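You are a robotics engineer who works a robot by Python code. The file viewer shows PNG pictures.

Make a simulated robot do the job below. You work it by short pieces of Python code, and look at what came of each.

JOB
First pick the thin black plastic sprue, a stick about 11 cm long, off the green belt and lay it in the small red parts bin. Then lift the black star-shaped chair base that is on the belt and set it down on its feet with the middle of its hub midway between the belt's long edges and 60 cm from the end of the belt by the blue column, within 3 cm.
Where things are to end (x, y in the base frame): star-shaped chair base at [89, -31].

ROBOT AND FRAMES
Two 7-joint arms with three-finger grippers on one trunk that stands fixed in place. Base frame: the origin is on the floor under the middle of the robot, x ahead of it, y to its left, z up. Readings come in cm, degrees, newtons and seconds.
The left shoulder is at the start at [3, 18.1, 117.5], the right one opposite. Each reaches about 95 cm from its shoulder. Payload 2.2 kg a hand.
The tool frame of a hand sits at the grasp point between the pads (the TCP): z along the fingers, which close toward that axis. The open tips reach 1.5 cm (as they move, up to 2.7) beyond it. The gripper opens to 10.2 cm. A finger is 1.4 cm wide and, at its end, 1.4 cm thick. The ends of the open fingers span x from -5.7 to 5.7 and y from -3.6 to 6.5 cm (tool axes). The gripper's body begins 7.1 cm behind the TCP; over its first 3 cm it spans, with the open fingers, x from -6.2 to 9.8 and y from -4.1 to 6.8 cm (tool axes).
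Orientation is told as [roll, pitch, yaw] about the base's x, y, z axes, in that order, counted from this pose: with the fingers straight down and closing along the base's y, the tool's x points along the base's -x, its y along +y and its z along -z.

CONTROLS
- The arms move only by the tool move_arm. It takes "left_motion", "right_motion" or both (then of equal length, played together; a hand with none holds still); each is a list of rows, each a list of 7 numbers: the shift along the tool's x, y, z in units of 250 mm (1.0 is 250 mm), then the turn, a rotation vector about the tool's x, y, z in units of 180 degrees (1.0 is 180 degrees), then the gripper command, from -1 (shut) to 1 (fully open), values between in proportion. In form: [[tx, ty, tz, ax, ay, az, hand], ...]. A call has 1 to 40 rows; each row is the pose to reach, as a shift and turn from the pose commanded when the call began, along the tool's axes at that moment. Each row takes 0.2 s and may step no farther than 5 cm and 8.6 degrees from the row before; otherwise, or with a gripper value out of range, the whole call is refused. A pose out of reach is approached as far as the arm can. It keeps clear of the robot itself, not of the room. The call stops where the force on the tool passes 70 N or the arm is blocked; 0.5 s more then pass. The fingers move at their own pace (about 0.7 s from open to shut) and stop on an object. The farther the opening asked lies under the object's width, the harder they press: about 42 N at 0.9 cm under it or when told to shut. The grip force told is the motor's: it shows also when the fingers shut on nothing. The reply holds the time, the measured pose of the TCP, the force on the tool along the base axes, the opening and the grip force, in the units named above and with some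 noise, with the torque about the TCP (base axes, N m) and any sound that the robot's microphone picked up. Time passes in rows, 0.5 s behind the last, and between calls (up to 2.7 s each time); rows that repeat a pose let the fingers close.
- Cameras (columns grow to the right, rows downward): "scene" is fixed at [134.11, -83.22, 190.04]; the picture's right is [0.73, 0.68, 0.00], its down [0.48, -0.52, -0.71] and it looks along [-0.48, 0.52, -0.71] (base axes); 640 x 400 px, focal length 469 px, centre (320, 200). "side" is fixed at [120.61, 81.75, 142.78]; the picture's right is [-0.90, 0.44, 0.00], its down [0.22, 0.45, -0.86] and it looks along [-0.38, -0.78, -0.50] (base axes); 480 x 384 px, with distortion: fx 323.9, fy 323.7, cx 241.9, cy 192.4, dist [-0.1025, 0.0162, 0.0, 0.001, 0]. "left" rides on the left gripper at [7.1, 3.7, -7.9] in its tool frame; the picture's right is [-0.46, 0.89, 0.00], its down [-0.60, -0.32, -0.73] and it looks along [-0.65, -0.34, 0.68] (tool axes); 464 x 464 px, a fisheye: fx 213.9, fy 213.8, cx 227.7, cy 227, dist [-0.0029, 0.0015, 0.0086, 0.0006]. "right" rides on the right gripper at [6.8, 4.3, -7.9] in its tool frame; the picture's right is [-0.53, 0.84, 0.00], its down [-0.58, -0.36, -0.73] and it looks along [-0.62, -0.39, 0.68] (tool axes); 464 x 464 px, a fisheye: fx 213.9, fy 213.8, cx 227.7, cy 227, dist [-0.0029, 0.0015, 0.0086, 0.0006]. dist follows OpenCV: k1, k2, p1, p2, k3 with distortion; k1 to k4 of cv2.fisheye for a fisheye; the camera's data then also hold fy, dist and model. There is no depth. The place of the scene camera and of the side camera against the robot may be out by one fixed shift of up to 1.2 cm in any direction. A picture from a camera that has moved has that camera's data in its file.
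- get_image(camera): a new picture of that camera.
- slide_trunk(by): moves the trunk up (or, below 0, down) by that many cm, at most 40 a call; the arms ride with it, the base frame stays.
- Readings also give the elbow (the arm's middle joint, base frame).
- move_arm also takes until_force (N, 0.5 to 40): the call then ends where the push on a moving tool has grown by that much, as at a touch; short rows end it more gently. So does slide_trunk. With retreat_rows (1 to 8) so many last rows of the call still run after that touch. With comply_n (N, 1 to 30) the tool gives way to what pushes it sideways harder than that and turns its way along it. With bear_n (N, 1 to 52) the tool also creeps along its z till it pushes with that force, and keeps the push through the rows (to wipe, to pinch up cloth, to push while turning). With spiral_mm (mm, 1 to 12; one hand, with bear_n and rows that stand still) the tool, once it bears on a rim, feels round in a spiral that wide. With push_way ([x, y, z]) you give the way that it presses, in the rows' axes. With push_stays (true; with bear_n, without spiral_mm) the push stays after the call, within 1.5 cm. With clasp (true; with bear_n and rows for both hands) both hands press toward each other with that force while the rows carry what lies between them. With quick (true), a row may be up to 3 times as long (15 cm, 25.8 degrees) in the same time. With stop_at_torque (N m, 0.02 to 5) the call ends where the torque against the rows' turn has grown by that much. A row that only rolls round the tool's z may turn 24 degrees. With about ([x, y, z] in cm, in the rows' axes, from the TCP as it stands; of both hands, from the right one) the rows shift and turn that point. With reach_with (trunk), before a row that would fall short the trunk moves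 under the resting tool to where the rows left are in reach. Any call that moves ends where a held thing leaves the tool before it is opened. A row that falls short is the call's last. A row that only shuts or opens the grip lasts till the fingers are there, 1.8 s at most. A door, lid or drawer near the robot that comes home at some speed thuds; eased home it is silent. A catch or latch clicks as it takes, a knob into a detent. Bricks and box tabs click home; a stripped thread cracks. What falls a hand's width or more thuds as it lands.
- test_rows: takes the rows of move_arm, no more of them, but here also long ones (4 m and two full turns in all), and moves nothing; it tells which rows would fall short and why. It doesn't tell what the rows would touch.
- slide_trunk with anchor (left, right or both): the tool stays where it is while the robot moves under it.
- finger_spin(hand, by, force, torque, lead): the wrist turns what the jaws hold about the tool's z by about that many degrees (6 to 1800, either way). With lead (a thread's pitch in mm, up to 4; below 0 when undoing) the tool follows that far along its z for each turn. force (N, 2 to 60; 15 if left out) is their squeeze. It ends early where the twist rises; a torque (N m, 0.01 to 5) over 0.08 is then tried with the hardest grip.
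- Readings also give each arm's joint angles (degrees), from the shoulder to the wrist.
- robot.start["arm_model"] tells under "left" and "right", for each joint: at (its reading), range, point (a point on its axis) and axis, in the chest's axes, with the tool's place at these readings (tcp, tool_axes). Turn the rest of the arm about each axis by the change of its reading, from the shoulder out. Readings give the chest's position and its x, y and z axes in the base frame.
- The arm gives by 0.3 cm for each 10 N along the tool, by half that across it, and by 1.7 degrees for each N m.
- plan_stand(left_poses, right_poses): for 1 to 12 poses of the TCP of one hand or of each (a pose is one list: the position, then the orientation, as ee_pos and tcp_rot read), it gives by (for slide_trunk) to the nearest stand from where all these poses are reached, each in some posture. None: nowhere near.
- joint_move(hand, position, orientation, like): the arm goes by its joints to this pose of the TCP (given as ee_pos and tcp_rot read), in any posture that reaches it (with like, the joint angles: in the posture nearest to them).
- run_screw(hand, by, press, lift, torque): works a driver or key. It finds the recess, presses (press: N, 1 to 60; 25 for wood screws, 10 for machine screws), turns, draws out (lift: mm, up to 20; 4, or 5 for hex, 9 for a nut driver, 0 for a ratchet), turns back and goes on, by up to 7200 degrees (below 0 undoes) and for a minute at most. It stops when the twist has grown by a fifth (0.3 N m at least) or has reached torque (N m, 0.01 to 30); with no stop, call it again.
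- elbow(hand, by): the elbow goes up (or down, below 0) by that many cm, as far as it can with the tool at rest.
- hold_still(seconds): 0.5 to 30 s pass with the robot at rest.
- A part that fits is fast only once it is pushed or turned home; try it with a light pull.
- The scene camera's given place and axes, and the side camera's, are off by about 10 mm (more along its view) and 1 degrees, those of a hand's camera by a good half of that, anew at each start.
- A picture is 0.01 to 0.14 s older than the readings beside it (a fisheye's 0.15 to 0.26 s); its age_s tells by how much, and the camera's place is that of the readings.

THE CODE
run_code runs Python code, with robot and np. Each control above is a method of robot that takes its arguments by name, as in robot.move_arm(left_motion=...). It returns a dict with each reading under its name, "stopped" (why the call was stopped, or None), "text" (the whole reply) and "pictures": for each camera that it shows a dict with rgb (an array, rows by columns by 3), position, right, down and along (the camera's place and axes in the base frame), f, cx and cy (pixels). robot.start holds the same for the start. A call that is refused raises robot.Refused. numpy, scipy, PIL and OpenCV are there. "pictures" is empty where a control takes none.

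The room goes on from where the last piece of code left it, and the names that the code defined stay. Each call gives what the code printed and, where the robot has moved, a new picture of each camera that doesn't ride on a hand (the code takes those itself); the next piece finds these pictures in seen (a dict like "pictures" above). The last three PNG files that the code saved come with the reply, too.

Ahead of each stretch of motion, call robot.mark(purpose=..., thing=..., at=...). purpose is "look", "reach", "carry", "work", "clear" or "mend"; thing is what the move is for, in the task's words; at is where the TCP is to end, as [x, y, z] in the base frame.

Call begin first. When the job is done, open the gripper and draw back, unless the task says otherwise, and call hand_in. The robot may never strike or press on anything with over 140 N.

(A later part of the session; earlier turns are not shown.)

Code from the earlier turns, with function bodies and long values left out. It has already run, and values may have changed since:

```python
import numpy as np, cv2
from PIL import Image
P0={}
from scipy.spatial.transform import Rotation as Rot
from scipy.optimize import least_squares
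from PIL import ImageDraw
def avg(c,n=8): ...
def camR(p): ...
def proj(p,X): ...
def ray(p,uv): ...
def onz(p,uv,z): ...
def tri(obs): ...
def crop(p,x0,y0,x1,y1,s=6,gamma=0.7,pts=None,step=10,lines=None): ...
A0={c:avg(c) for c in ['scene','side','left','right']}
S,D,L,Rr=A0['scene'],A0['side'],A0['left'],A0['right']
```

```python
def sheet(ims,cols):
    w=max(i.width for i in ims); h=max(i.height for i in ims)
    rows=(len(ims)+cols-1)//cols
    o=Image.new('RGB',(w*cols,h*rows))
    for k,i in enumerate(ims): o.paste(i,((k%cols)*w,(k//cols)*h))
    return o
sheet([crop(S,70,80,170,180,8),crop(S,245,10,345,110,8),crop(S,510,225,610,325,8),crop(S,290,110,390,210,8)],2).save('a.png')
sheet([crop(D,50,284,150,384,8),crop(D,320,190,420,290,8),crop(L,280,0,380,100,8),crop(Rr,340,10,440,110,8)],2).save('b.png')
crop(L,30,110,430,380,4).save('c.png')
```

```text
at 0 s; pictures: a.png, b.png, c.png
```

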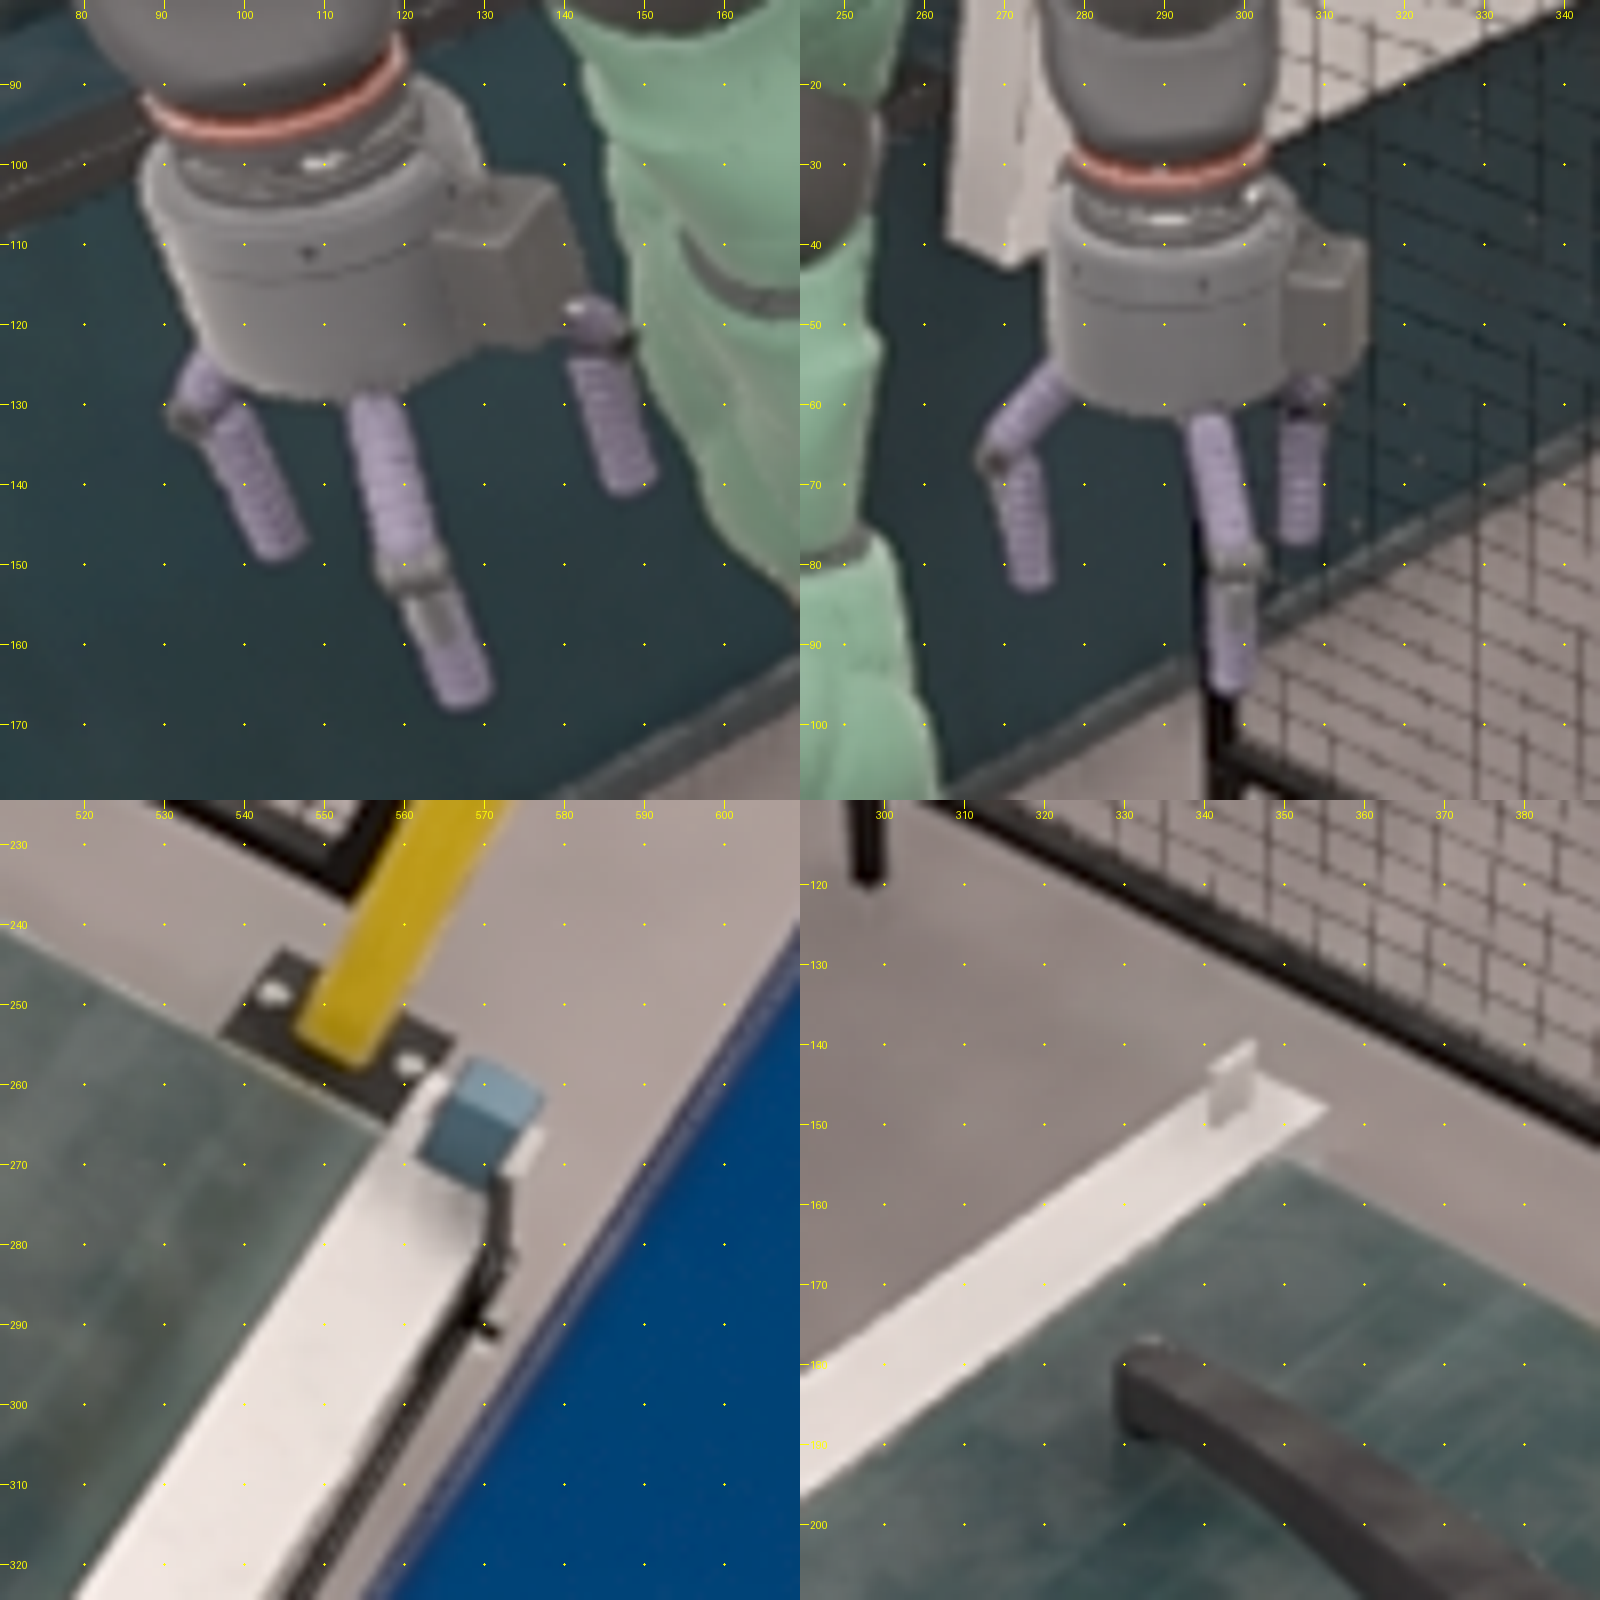

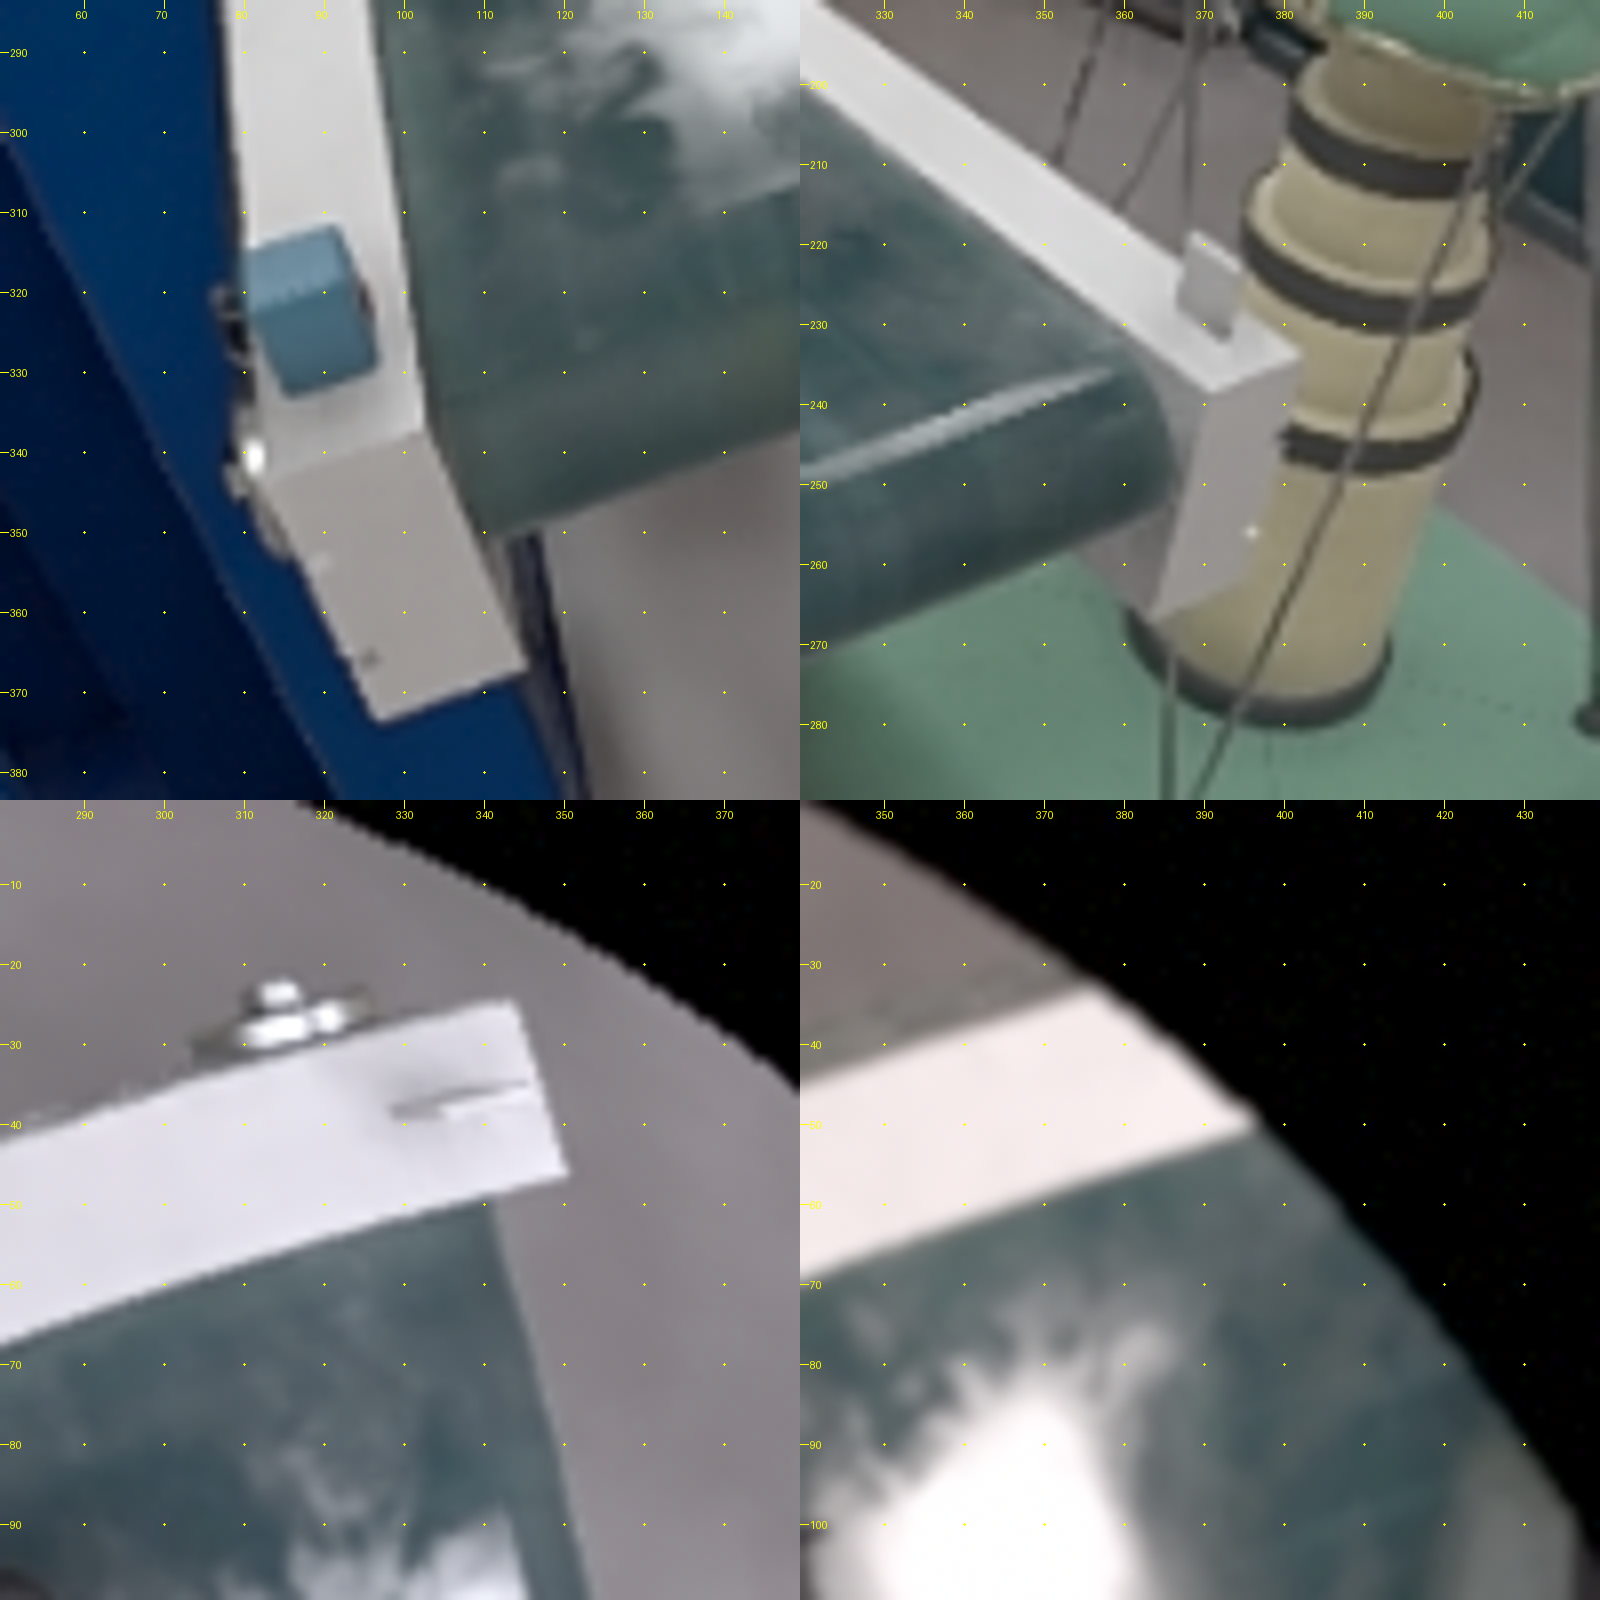

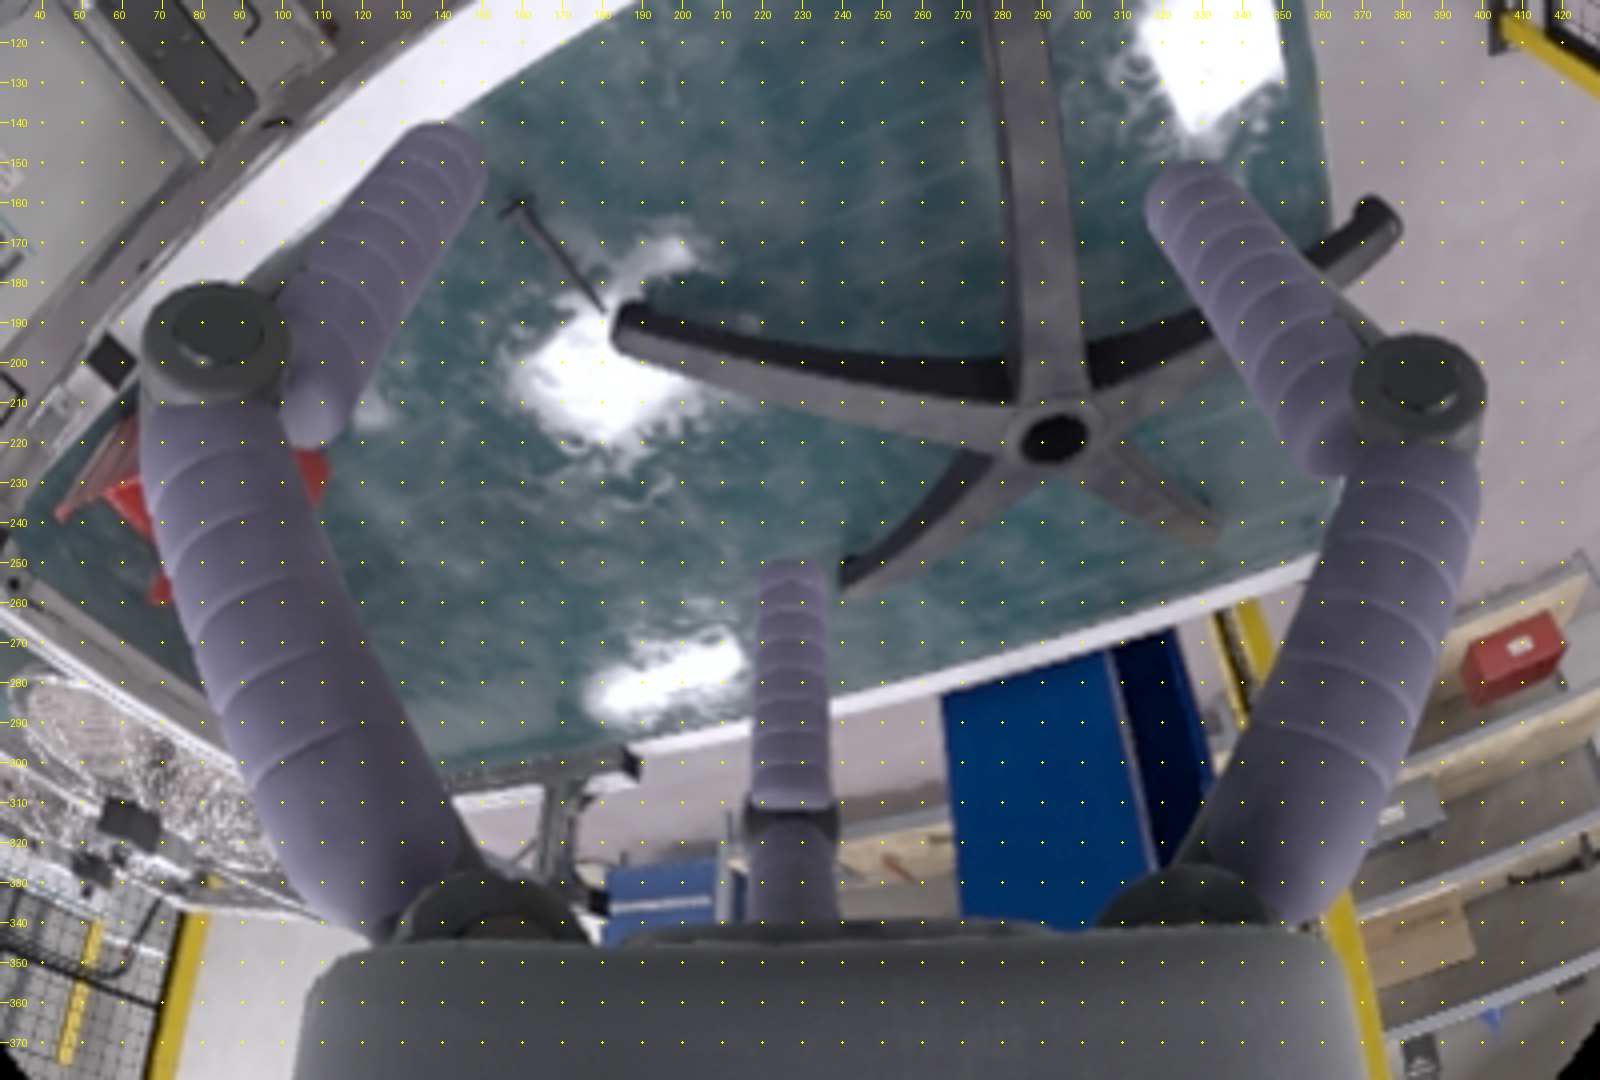

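```python
R0=np.diag([-1.,1,-1])
def toolR(rpy): return Rot.from_euler('xyz',rpy,degrees=True).as_matrix()@R0
def rpyof(R): return Rot.from_matrix(R@R0.T).as_euler('xyz',degrees=True)
r=robot.get_image(camera='scene'); print(r.keys()); 
st=robot.start
def tips(pos,rpy,w,z=1.5):
    R=toolR(rpy); rr=w/2+0.7
    return [np.array(pos)+R@np.array([rr*np.cos(a),rr*np.sin(a),z]) for a in np.radians([90,210,330])]
TL=tips(st['left_ee_pos'],st['left_tcp_rot'],10.1); TR=tips(st['right_ee_pos'],st['right_tcp_rot'],10.1)
cams={'S':S,'D':D,'L':L,'R':Rr}
for c in cams: print(c,proj(cams[c],TL).round(1).tolist(),proj(cams[c],TR).round(1).tolist())
known=[('S',TR[0],(147.8,138.5)),('S',TR[1],(127.6,165.3)),('S',TR[2],(104.2,146.8)),
('S',TL[0],(306.9,75.6)),('S',TL[1],(298.4,94.3)),('S',TL[2],(273.4,81.2)),
('D',TL[0],(338.8,89.2)),('D',TL[1],(308.6,84.7)),('D',TL[2],(333,82.4)),('D',TR[0],(277,62.3)),('D',TR[1],(256.8,60.8))]
feat={'hub':{'S':(391,219.3),'D':(224.6,195.6),'L':(293,219.2),'R':(438.5,171.8)},
'shead':{'S':(260,243),'D':(262,170.8),'L':(158.8,161),'R':(337.5,102.8)},
'stip':{'S':(286,263),'L':(180.7,187.8)},
'nri':{'S':(355.4,147.8),'D':(371,238.3),'L':(350.3,46.5)},
'nro':{'S':(346.5,143.3),'D':(382,233.8),'L':(343.6,24.5)},
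'fri':{'S':(563.5,258),'D':(102.3,337)},
'fro':{'S':(577.7,265.8),'D':(82,343.5)},
'b1':{'S':(158.5,280.5),'D':(234.6,122),'R':(223,170.3)},
'b2':{'S':(185.5,319.5),'D':(204.5,126),'R':(245.5,216)},
'b2b':{'S':(193.2,345.5),'D':(207.5,149)},
'b1b':{'D':(234.5,145.3),'R':(222.5,147.5)},
'b3':{'S':(65.5,331),'D':(223,109.7),'L':(44,239)},
'b4':{'S':(85.5,377),'D':(198,112),'R':(167.5,238.5),'L':(67,260)},
'c1':{'S':(96.5,248),'D':(301.5,145)},'c2':{'S':(123.5,230.5),'D':(311.5,151.3)},
'c3':{'S':(96.5,206.3),'D':(336.3,146.8)},'c4':{'S':(69.5,222),'D':(326,140.3)},
'sens':{'S':(571.7,261),'D':(86.5,316.5),'R':(452.5,217.5)},
'fr1':{'S':(68,253.3),'D':(244.5,88.5)},'fr2':{'S':(78,264),'D':(237,89.5)},
'f1':{'S':(333,180.5),'D':(311.5,203.8),'L':(281,103.5)},
'f2':{'S':(292.5,255.3),'D':(237.8,173),'L':(186.5,194.5),'R':(357.5,143.5)},
'f3':{'S':(393.8,323),'D':(153.5,194.7),'L':(243,257)},
'f4':{'S':(489.5,263.3),'D':(148,258.3),'L':(331,243)},
'f5':{'S':(436.5,184),'D':(276.5,269.5),'L':(375.5,168)},
}
def adj(p,v):
    q=dict(p); M=camR(p); M2=Rot.from_rotvec(np.radians(v[3:])).as_matrix()@M
    q['position']=np.array(p['position'])+M.T@v[:3]; q['right'],q['down'],q['along']=M2; return q
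def bundle(cams,group,feat,known,extra=None):
    gs=sorted(set(group.values())); fn=list(feat)
    X0=[tri([(cams[c],uv) for c,uv in feat[f].items()])[0] for f in fn]
    def res(x):
        V={g:x[6*i:6*i+6] for i,g in enumerate(gs)}; C={c:adj(cams[c],V[group[c]]) for c in cams}
        X=dict(zip(fn,x[6*len(gs):].reshape(-1,3))); out=[]
        for f in fn:
            for c,uv in feat[f].items(): out+=list((proj(C[c],X[f])[0]-uv)/0.7)
        for k in known:
            c,P,uv=k[:3]; out+=list((proj(C[c],P)[0]-uv)/(k[3] if len(k)>3 else 0.8))
        for g in gs:
            s=np.array([1.1,1.1,1.5,1,1,1]) if g in 'SD' else np.array([.4,.4,.5,.55,.55,.55])
            out+=list(V[g]/s)
        if extra: out+=extra(X,C)
        return np.array(out)
    s=least_squares(res,np.r_[np.zeros(6*len(gs)),np.ravel(X0)],loss='soft_l1',f_scale=1.5)
    V={g:s.x[6*i:6*i+6] for i,g in enumerate(gs)}; X=dict(zip(fn,s.x[6*len(gs):].reshape(-1,3)))
    C={c:adj(cams[c],V[group[c]]) for c in cams}
    for g in gs: print(g,V[g].round(2))
    for f in fn: print(f,X[f].round(1),{c:(proj(C[c],X[f])[0]-uv).round(1).tolist() for c,uv in feat[f].items()})
    print([(k[0],(proj(C[k[0]],k[1])[0]-k[2]).round(1).tolist()) for k in known])
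    return V,X,C
def extra(X,C):
    return [(X[a][2]-X[b][2])/0.1 for a,b in [('nri','nro'),('nri','fri'),('fri','fro'),('b1','b2'),('b1b','b2b'),('c1','c2'),('c2','c3'),('c3','c4')]]+[(X['shead'][2]-0.5-X['b1b'][2])/0.2,(X['stip'][2]-0.3-X['b1b'][2])/0.2]
group={c:c for c in cams}
V,X,C=bundle(cams,group,feat,known,extra)
```

```text
dict_keys(['stopped', 'text', 'taken', 'pictures'])
S [[313.0, 69.6], [304.4, 87.7], [279.3, 74.8]] [[153.3, 130.9], [132.8, 157.0], [110.0, 138.5]]
D [[339.3, 89.8], [309.4, 85.5], [333.5, 83.2]] [[276.9, 63.4], [257.2, 61.5], [276.3, 60.2]]
L [[323.4, 167.2], [224.7, 260.0], [134.1, 160.4]] [[-5.3, 275.0], [10.3, 293.4], [-27.6, 267.9]]
R [[626.3, 83.7], [579.5, 134.9], [619.7, 53.4]] [[320.4, 157.8], [230.0, 258.4], [130.9, 164.8]]
D [ 0.54 -0.37  0.09  0.27  0.24 -0.2 ]
L [-0.03  0.24 -0.02  0.01 -0.31  0.14]
R [ 0.27  0.02 -0.07 -0.04 -0.52  0.1 ]
S [ 0.18  0.14 -0.16 -0.73 -0.45 -0.86]
hub [86.5  0.3 90.2] {'S': [0.1, -0.2], 'D': [0.3, -0.0], 'L': [0.3, 0.2], 'R': [-1.0, 0.1]}
shead [ 58.1 -26.4  80.5] {'S': [0.6, 0.3], 'D': [-0.4, -0.0], 'L': [-0.4, 0.1], 'R': [0.1, -0.6]}
stip [ 69.  -26.4  80.2] {'S': [-0.2, -0.2], 'L': [0.2, 0.2]}
nri [50.4 29.4 80.6] {'S': [0.2, 0.4], 'D': [-0.3, 0.1], 'L': [0.1, -0.4]}
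nro [45.3 29.3 80.5] {'S': [-1.3, -0.5], 'D': [0.2, 0.0], 'L': [0.2, 0.6]}
fri [129.2  29.3  80.6] {'S': [0.1, 0.1], 'D': [0.1, -0.0]}
fro [133.5  29.2  80.6] {'S': [0.5, 0.2], 'D': [0.4, -0.1]}
b1 [ 55.8 -58.1  92.1] {'S': [0.1, -0.3], 'D': [0.2, 0.9], 'R': [-0.2, 0.3]}
b2 [ 70.3 -60.5  92.1] {'S': [-0.1, 0.2], 'D': [0.9, -0.1], 'R': [0.2, 0.2]}
b2b [ 69.9 -60.9  80. ] {'S': [-0.0, -0.1], 'D': [-0.2, -0.1]}
b1b [ 56.  -58.5  80. ] {'D': [0.1, 0.3], 'R': [-0.1, 0.1]}
b3 [ 52.3 -81.   92.5] {'S': [0.1, 0.1], 'D': [0.1, -0.2], 'L': [-0.1, -0.0]}
b4 [ 65.9 -83.5  92.5] {'S': [-0.4, -0.0], 'D': [0.3, -0.1], 'R': [0.4, -0.0], 'L': [0.5, -0.1]}
c1 [ 13.6 -59.1  72.2] {'S': [-0.1, -0.2], 'D': [-0.3, 0.4]}
c2 [ 13.6 -49.1  72.2] {'S': [-0.0, 0.2], 'D': [0.3, 0.3]}
c3 [ -4.  -49.2  72.2] {'S': [0.1, 0.1], 'D': [0.1, -0.5]}
c4 [ -4.2 -59.3  72.2] {'S': [-0.1, -0.4], 'D': [-0.5, 0.1]}
sens [131.4  25.7  84.5] {'S': [-0.6, -0.2], 'D': [-0.3, 0.2], 'R': [0.0, 0.5]}
fr1 [ 44.  -71.1 105.1] {'S': [0.0, 0.0], 'D': [0.0, -0.0]}
fr2 [ 48.5 -71.1 105. ] {'S': [-0.1, -0.1], 'D': [-0.2, 0.2]}
f1 [57.7  8.  83.2] {'S': [0.3, -0.4], 'D': [-0.2, 0.2], 'L': [-0.3, -0.1]}
f2 [ 70.2 -24.8  83.1] {'S': [-0.2, 0.4], 'D': [-0.2, -0.1], 'L': [-0.1, 0.2], 'R': [0.5, -0.5]}
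f3 [105.2 -23.1  83. ] {'S': [0.1, -0.1], 'D': [-0.3, -0.2], 'L': [-0.2, -0.5]}
f4 [114.3  10.7  83.1] {'S': [-0.1, 0.0], 'D': [0.1, 0.1], 'L': [0.0, 0.2]}
f5 [85.  29.7 83.1] {'S': [0.1, -0.1], 'D': [-0.3, -0.1], 'L': [0.1, -0.3]}
[('S', [0.1, 0.4]), ('S', [-0.0, -0.1]), ('S', [0.3, 0.3]), ('S', [-0.1, 0.2]), ('S', [0.1, -0.4]), ('S', [-0.1, 0.2]), ('D', [0.1, -0.4]), ('D', [0.3, -0.1]), ('D', [0.1, -0.3]), ('D', [-0.4, -0.1]), ('D', [0.1, -0.4])]
at 0 s; pictures: none, as the robot has not moved
```

```python
Sc,Dc,Lc,Rc=C['S'],C['D'],C['L'],C['R']
F=np.array([X['f%d'%i] for i in range(1,6)]); print(F.mean(0),np.degrees(np.arctan2(F[:,1]-F[:,1].mean(),F[:,0]-F[:,0].mean()))%360)
hub=np.array([86.5,0.2]); a1=164.8
for uv in [(60,273),(93,312),(130,353),(170,398),(42,291),(70,327),(118,385)]: print('beam',onz(Sc,uv,105).round(1))
for uv in [(382.8,219.3),(399.3,219.3),(377.8,221),(404,221)]: print('hub r',np.linalg.norm(onz(Sc,uv,90.2)[:2]-X['hub'][:2]).round(2))
def legc(P,a=a1,h=None):
    h=hub if h is None else h
    u=np.array([np.cos(np.radians(a)),np.sin(np.radians(a))]); n=np.array([-u[1],u[0]])
    return np.array([(P[:2]-h)@u,(P[:2]-h)@n,P[2]])
def onplane(p,uv,P0,n):
    d=ray(p,uv); o=p['position']; return o+d*((P0-o)@n)/(d@n)
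# leg 1 from above (left cam)
for v,ul,ub,ur,z in [(208,284.5,281.5,301.8,89.9),(200,284.7,281,301,89.7),(180,284,280,299,89.2),(160,282.7,279,297,88.2),(140,280.3,277.3,294.7,87),(120,277.7,275,291.8,85.3)]:
    print(v,legc(onz(Lc,(ul,v),z)).round(2),legc(onz(Lc,(ur,v),z)).round(2))
u=np.array([np.cos(np.radians(a1)),np.sin(np.radians(a1)),0]); n=np.array([-u[1],u[0],0])
for uv,t in [((238,200),2.2),((245,200),2.15),((245,210.5),2.2),((255,199.7),2.05),((255,208.8),2.1),((270,199.7),1.9),((270,207.3),1.95),((290,201.5),1.7),((290,207.3),1.7),((305,204),1.5),((305,209),1.5)]:
    print(uv,legc(onplane(Dc,uv,np.r_[hub,0]-n*t,n)).round(2))
# gripper parts (left hand)
Rl=toolR(st['left_tcp_rot']); pl=np.array(st['left_ee_pos'])
for nm,a,b in [('knuckleB',(298.8,79.5),(307.8,69.7)),('knuckleA',(308,60),(342,73.3)),('knuckleC',(269,67),(334.7,67.3))]:
    P,e=tri([(Sc,a),(Dc,b)]); q=Rl.T@(P-pl); print(nm,q.round(1),np.hypot(*q[:2]).round(1),e)
cd=Rl@np.array([7.1,3.7,0]); cd/=np.linalg.norm(cd); nn=np.cross(cd,[0,0,1])
for uv in [(360,56),(365.3,51.5),(360,46),(355,50.5),(360,42),(345,47)]:
    q=Rl.T@(onplane(Dc,uv,pl,nn)-pl); print('cam',np.hypot(*q[:2]).round(1),q[2].round(1))
def circ(c,R,r,z,n=24): return [c+R@np.array([r*np.cos(t),r*np.sin(t),z]) for t in np.linspace(0,2*np.pi,n+1)]
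ls=[circ(pl,Rl,4.1,-7.1),circ(pl,Rl,4.1,-13.5),circ(pl,Rl,3.5,-16.5),circ(pl,Rl,4.1,-22.85)]
sheet([crop(Dc,290,0,390,100,8,lines=ls),crop(Sc,245,0,345,100,8,lines=ls)],2).save('a.png')
```

```text
[86.48525973  0.10589595 83.08431538] [164.6789775  236.88122459 308.805037    20.90261079  92.92883308]
beam [ 47.9 -75.1 105. ]
beam [ 62.8 -75.3 105. ]
beam [ 76.7 -75.2 105. ]
beam [ 89.9 -75.1 105. ]
beam [ 49.6 -80.  105. ]
beam [ 62.6 -80.2 105. ]
beam [ 80.7 -80.2 105. ]
hub r 2.43
hub r 2.39
hub r 4.02
hub r 3.76
208 [ 4.57  2.24 89.9 ] [ 3.66 -2.48 89.9 ]
200 [ 7.13  2.07 89.7 ] [ 6.34 -2.25 89.7 ]
180 [13.    1.91 89.2 ] [12.39 -1.8  89.2 ]
160 [17.93  1.73 88.2 ] [17.44 -1.65 88.2 ]
140 [22.46  1.68 87.  ] [22.03 -1.6  87.  ]
120 [26.65  1.51 85.3 ] [26.27 -1.65 85.3 ]
(238, 200) [ 3.86 -2.2  89.31]
(245, 200) [ 6.11 -2.15 89.  ]
(245, 210.5) [ 6.1  -2.2  85.05]
(255, 199.7) [ 9.38 -2.05 88.66]
(255, 208.8) [ 9.42 -2.1  85.21]
(270, 199.7) [14.39 -1.9  87.95]
(270, 207.3) [14.49 -1.95 85.04]
(290, 201.5) [21.33 -1.7  86.29]
(290, 207.3) [21.51 -1.7  83.98]
(305, 204) [26.82 -1.5  84.49]
(305, 209) [27.03 -1.5  82.45]
knuckleB [-5.6 -3.2 -3.2] 6.5 [array([0.1, 0.3]), array([ 0.1, -0.2])]
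knuckleA [-0.1  6.3 -3.3] 6.3 [array([0., 0.]), array([ 0., -0.])]
knuckleC [ 5.5 -3.6 -3.1] 6.6 [array([-0. , -0.1]), array([-0. ,  0.1])]
cam 9.3 -7.6
cam 10.8 -9.0
cam 8.9 -10.6
cam 7.5 -9.2
cam 8.7 -11.7
cam 4.3 -10.2
at 0 s; pictures: a.png
```

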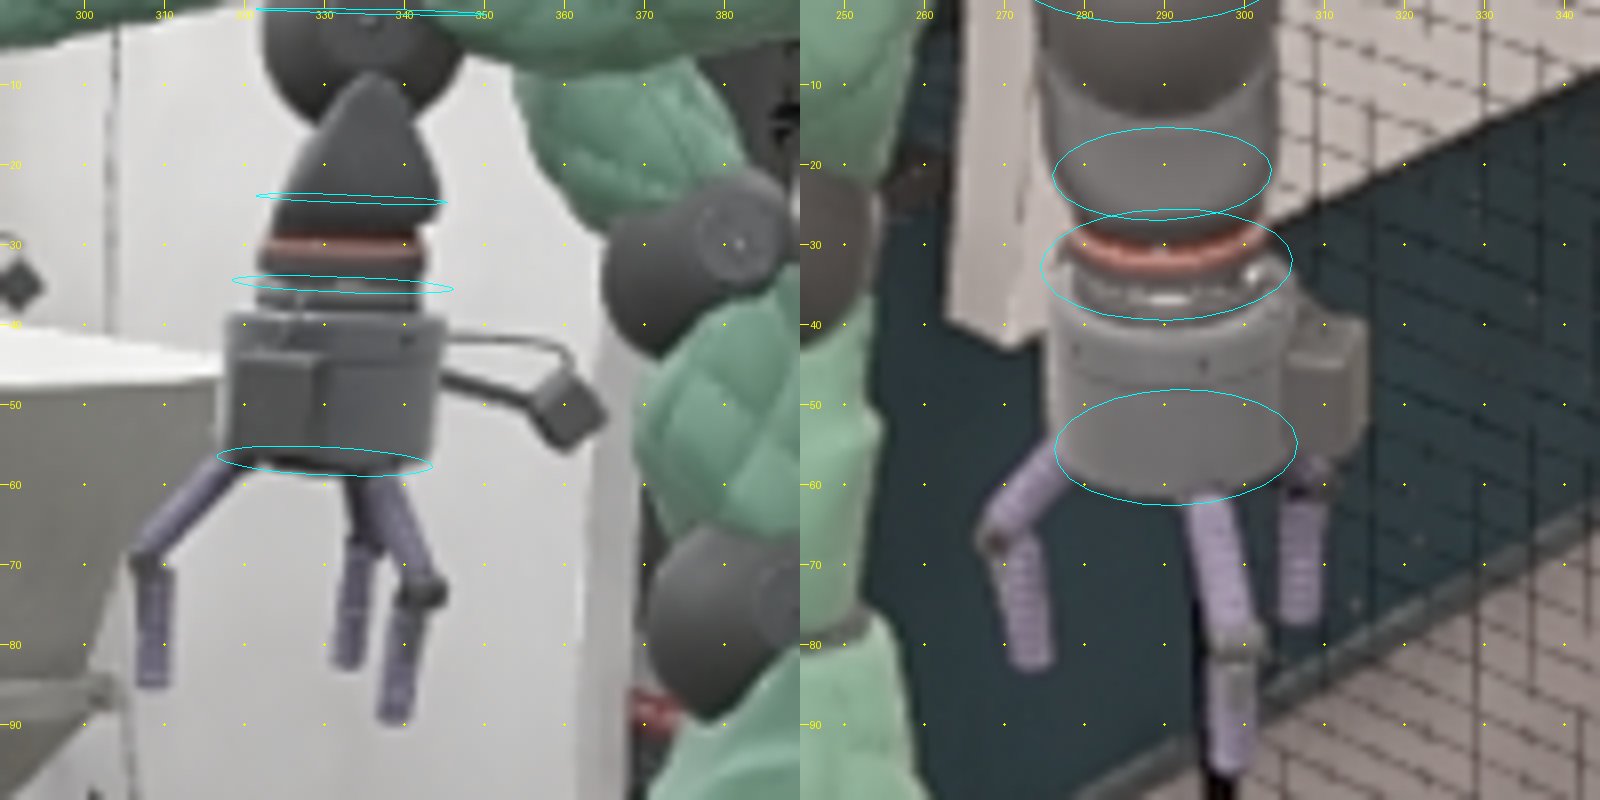

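```python
AM=robot.start['arm_model']
def fk(h,q,chest=None,axes=None):
    m=AM[h]; R=np.eye(3); t=np.zeros(3); pts=[]
    for i in range(7):
        p=np.array(m['point'][i]); a=np.array(m['axis'][i]); a=a/np.linalg.norm(a)
        pts.append(R@p+t)
        Ri=Rot.from_rotvec(a*np.radians(q[i]-m['at'][i])).as_matrix()
        t=R@(p-Ri@p)+t; R=R@Ri
    c=np.array(st['chest position'] if chest is None else chest); A=np.array(st['chest axes'] if axes is None else axes).T
    return c+A@(R@np.array(m['tcp'])+t), A@R@np.array(m['tool_axes']).T, [c+A@p for p in pts]
for q3,q4 in [(0,2),(0,10),(0,20),(5,20),(5,30),(9,40)]:
    q=list(AM['right']['at']); q[2]=q3;q[3]=q4; p,R,pts=fk('right',q); print(q3,q4,np.linalg.norm(pts[5]-pts[1]).round(2))
def leanR(psi,th,dirn):
    # wrist leans toward base direction dirn by th
    ax=np.array([-np.sin(np.radians(dirn)),np.cos(np.radians(dirn)),0])
    return Rot.from_rotvec(ax*np.radians(th)).as_matrix()@toolR([0,0,psi])
def pose6(p,R): return [float(v) for v in np.r_[p,rpyof(R)]]
shR=fk('right',AM['right']['at'])[2][1]; shL=fk('left',AM['left']['at'])[2][1]; print(shR,shL)
def dirv(a): return np.array([np.cos(np.radians(a)),np.sin(np.radians(a)),0])
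for th in [12,16,20,24,28]:
    R=leanR(a1-180,th,a1); p=np.r_[hub,88.3]+dirv(a1)*8.8
    r=robot.plan_stand(right_poses=[pose6(p,R)]); print(th,np.linalg.norm(p-22.85*R[:,2]-shR).round(1),r['text'])
for th in [14,18,22,26]:
    R=leanR(150,th,130); p=np.array([61.7,-69,83.5])
    r=robot.plan_stand(right_poses=[pose6(p,R)]); print(th,np.linalg.norm(p-22.85*R[:,2]-shR).round(1),r['text'])
```

```text
0 2 72.11
0 10 72.38
0 20 72.22
5 20 71.9
5 30 71.06
9 40 69.13
[  3.073258 -18.301314 117.367862] [  3.087628  17.948756 117.368612]
12 74.0 by: None
16 72.8 by: None
20 71.6 by: None
24 70.4 by: None
28 69.3 by: None
14 73.0 by: None
18 71.6 by: None
22 70.2 by: None
26 68.9 by: -10.0
at 0 s; pictures: scene, side
```

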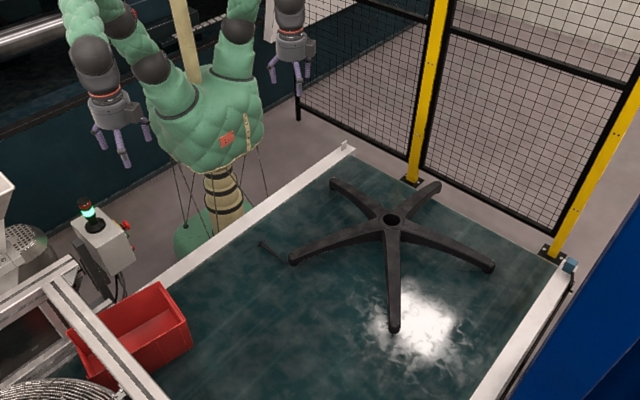

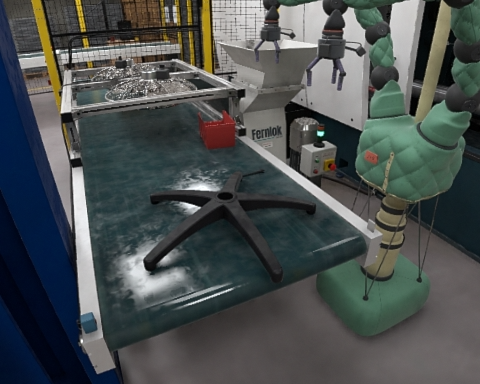

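```python
from scipy.spatial.transform import Slerp
cmd={h:(np.array(st[h+'_ee_pos'],float),toolR(st[h+'_tcp_rot'])) for h in ['left','right']}
def g_of(w): return float(np.clip(w/10.2*2-1,-1,1))
def rows_of(h,poses):
    p0,R0_=cmd[h]; out=[]
    for p,R,w in poses:
        out.append([float(v) for v in np.r_[R0_.T@(np.array(p)-p0)/25,Rot.from_matrix(R0_.T@R).as_rotvec()/np.pi,g_of(w)]])
    return out
def test(h,poses):
    try: return robot.test_rows(**{h+'_motion':rows_of(h,poses)})['text']
    except robot.Refused as e: return 'REF '+str(e)
via=(np.array([62.5,-26.8,92]),toolR([0,0,0]),4)
for th in [20,24,28,32,36,40]:
    R=leanR(a1-180,th,a1); p=np.r_[hub,88.3]+dirv(a1)*8.8
    print(th,np.linalg.norm(p-22.85*R[:,2]-shR).round(1),test('right',[via,(p,R,8)]),robot.plan_stand(right_poses=[pose6(p,R)])['text'])
for th in [18,22,26,30]:
    R=leanR(150,th,130); p=np.array([61.7,-69,83.5])
    print(th,np.linalg.norm(p-22.85*R[:,2]-shR).round(1),test('right',[via,(p-12*R[:,2],R,0),(p,R,0)]))
```

```text
20 71.6 every row is in reach by: None
24 70.4 every row is in reach by: None
28 69.3 every row is in reach by: None
32 68.3 every row is in reach by: None
36 67.4 every row is in reach by: None
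40 66.6 every row is in reach by: 0.0
18 71.6 right hand would fall short: row 2, 3 (row 2: joint 7 at its end (1 is at the shoulder); short by 0.5 cm and 2.0 degrees; another posture of the arm reaches the last pose; with reach_with the robot looks for a place from which the rows are in reach)
22 70.2 right hand would fall short: row 3 (row 3: joint 7 at its end (1 is at the shoulder); short by 3.5 cm and 0.0 degrees; another posture of the arm reaches the last pose; with reach_with the robot looks for a place from which the rows are in reach)
26 68.9 every row is in reach
30 67.7 every row is in reach
at 0 s; pictures: scene, side
```

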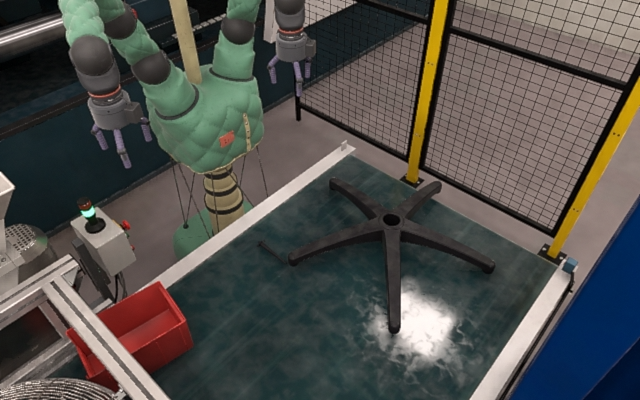

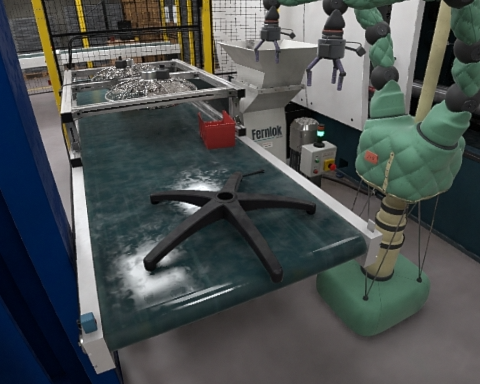

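```python
bo=np.array([63.0,-59.45,80.]); ba=-9.6; Rb=Rot.from_euler('z',ba,degrees=True).as_matrix()
def boxd(P,lo,hi):
    lo=np.array(lo);hi=np.array(hi); q=np.abs(P-(lo+hi)/2)-(hi-lo)/2
    return np.linalg.norm(np.maximum(q,0),axis=1)+np.minimum(q.max(1),0)
def obst(P):
    Q=(P-bo)@Rb
    return np.array([boxd(Q,[-7.3,-23.5,0],[-6.6,0,12.4]),boxd(Q,[6.6,-23.5,0],[7.3,0,12.4]),boxd(Q,[-7.3,-1.2,0],[7.3,0.2,12.4]),boxd(Q,[-7.3,-23.5,0],[7.3,-20,7.5]),
      boxd(P,[44,-80.2,100.3],[135,-75.1,105.1]),boxd(P,[44,-200,80],[49.5,-71,105.1]),boxd(P,[48,-76,100.3],[53,-73,105.1])])
def tipz(w): return -7.9+np.sqrt(36-(w/2+1.3-2.7)**2)+4.65
def cloud(w):
    P=[]
    for z in np.linspace(-7.1,-12.6,5):
        for t in np.linspace(0,2*np.pi,24,endpoint=False): P.append([4.1*np.cos(t),4.1*np.sin(t),z,0])
    for z in np.linspace(-14,-23,8): P.append([0,0,z,3.8])
    for z in [-7.3,-9.3,-11.3]:
        for t in [-1.7,0,1.7]: P.append(list(dirv(120)*6+dirv(210)*t+[0,0,z])+[0])
    for rr,z in [(9.3,-7.5),(10.8,-9),(8.9,-10.6),(7.5,-9.2),(8.7,-11.7),(6,-9.5)]:
        for t in [-1.2,1.2]: P.append(list(dirv(32)*rr+dirv(122)*t+[0,0,z])+[0])
    for a in [90,210,330]:
        for s in np.linspace(0,1,4):
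            P.append(list(dirv(a)*(w/2+.7)+[0,0,tipz(w)-.7-3.5*s])+[.7])
            P.append(list(dirv(a)*((w/2+1.3)*(1-s)+2.7*s)+[0,0,(tipz(w)-4.7)*(1-s)-7.9*s])+[.9])
    return np.array(P)
CL=cloud(3.5)
def clear(p,R,cl=CL):
    return (obst(p+cl[:,:3]@R.T)-cl[:,3]).min(1)
from scipy.optimize import minimize
def cost(x,psi,z,ret=False):
    p=np.array([x[0],x[1],z]); R=leanR(psi,x[2],x[3]); a=np.array([x[4],x[5],1])
    c=np.array([clear(p+a*h,R) for h in [0,2,4,6,8,10,12]])
    d=np.linalg.norm(p-22.85*R[:,2]-shR)
    if ret: return c.min(0).round(1),d
    return np.log(np.exp(-4*c.min(0)).sum())/4+2*max(0,d-71.0)+0.01*x[2]
for psi in [-150,-130,-110,-90,-70,-50,90,110,130]:
    best=min([minimize(cost,[62,y0,20,d0,-.2,.2],args=(psi,83.7),method='Nelder-Mead',options=dict(maxfev=700)) for y0,d0 in [(-69,130),(-72,160)]],key=lambda s:s.fun)
    print(psi,best.x.round(2),cost(best.x,psi,83.7,True))
def B(x,y,z): return bo+Rb@np.array([x,y,z])
ls=[[B(-6.6,-23.3,12.2),B(-6.6,-1.2,12.2),B(6.6,-1.2,12.2),B(6.6,-23.3,12.2)],[B(-6.6,-20,.3),B(-6.6,-.5,.3),B(6.6,-.5,.3),B(6.6,-20,.3),B(-6.6,-20,.3)]]+[[[x,-75.2,z] for x in np.linspace(48.5,130,20)] for z in [100.5,105]]
sheet([crop(Sc,40,250,210,400,5,lines=ls),crop(Rc,110,140,280,290,5,lines=ls),crop(Dc,100,50,270,200,5,lines=ls),crop(Lc,0,190,170,340,5,lines=ls)],2).save('a.png')
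```

```text
-150 [ 63.76 -69.72  25.73 129.88  -0.19   0.15] (array([1.5, 1.4, 1.7, 7. , 3.4, 7.2, 4.7]), np.float64(70.99999902951818))
-130 [ 63.37 -66.52  20.13 162.67  -0.23   0.2 ] (array([0.6, 0.8, 0.7, 8.3, 4.5, 5.5, 5.5]), np.float64(70.99999988561389))
-110 [ 63.91 -66.22  21.68 165.42  -0.38   0.17] (array([0.7, 0.9, 0.7, 9.6, 5. , 5.5, 5.5]), np.float64(70.88906746390224))
-90 [ 63.14 -65.87  18.68 165.2   -0.23   0.2 ] (array([ 0.7,  1.7,  0.5, 10. ,  6.5,  5.8,  5.7]), np.float64(70.99999899516214))
-70 [ 63.47 -65.88  18.32 156.99  -0.27   0.17] (array([1.1, 1.6, 0.2, 9.9, 7.4, 7. , 6.8]), np.float64(70.99999686918174))
-50 [ 6.4600e+01 -6.5580e+01  2.1340e+01  1.6009e+02 -3.0000e-01  9.0000e-02] (array([ 1.4,  0.9, -0. , 10.6,  7.2,  7. ,  6.7]), np.float64(70.80804841378534))
90 [ 62.42 -66.57  17.46 141.2   -0.23   0.2 ] (array([-0.1,  3.3,  0.5,  6.4,  2.1,  1.3,  0.5]), np.float64(70.64404054831223))
110 [ 60.99 -67.87  18.01 112.8   -0.14   0.27] (array([0.4, 4. , 0.8, 7. , 1. , 5.4, 1.9]), np.float64(71.00045291373065))
130 [ 61.91 -66.97  17.94 137.13  -0.23   0.24] (array([-0.1,  2.9,  0.7,  7. ,  0.8,  5.6,  4.4]), np.float64(70.3489415905099))
at 0 s; pictures: a.png
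```

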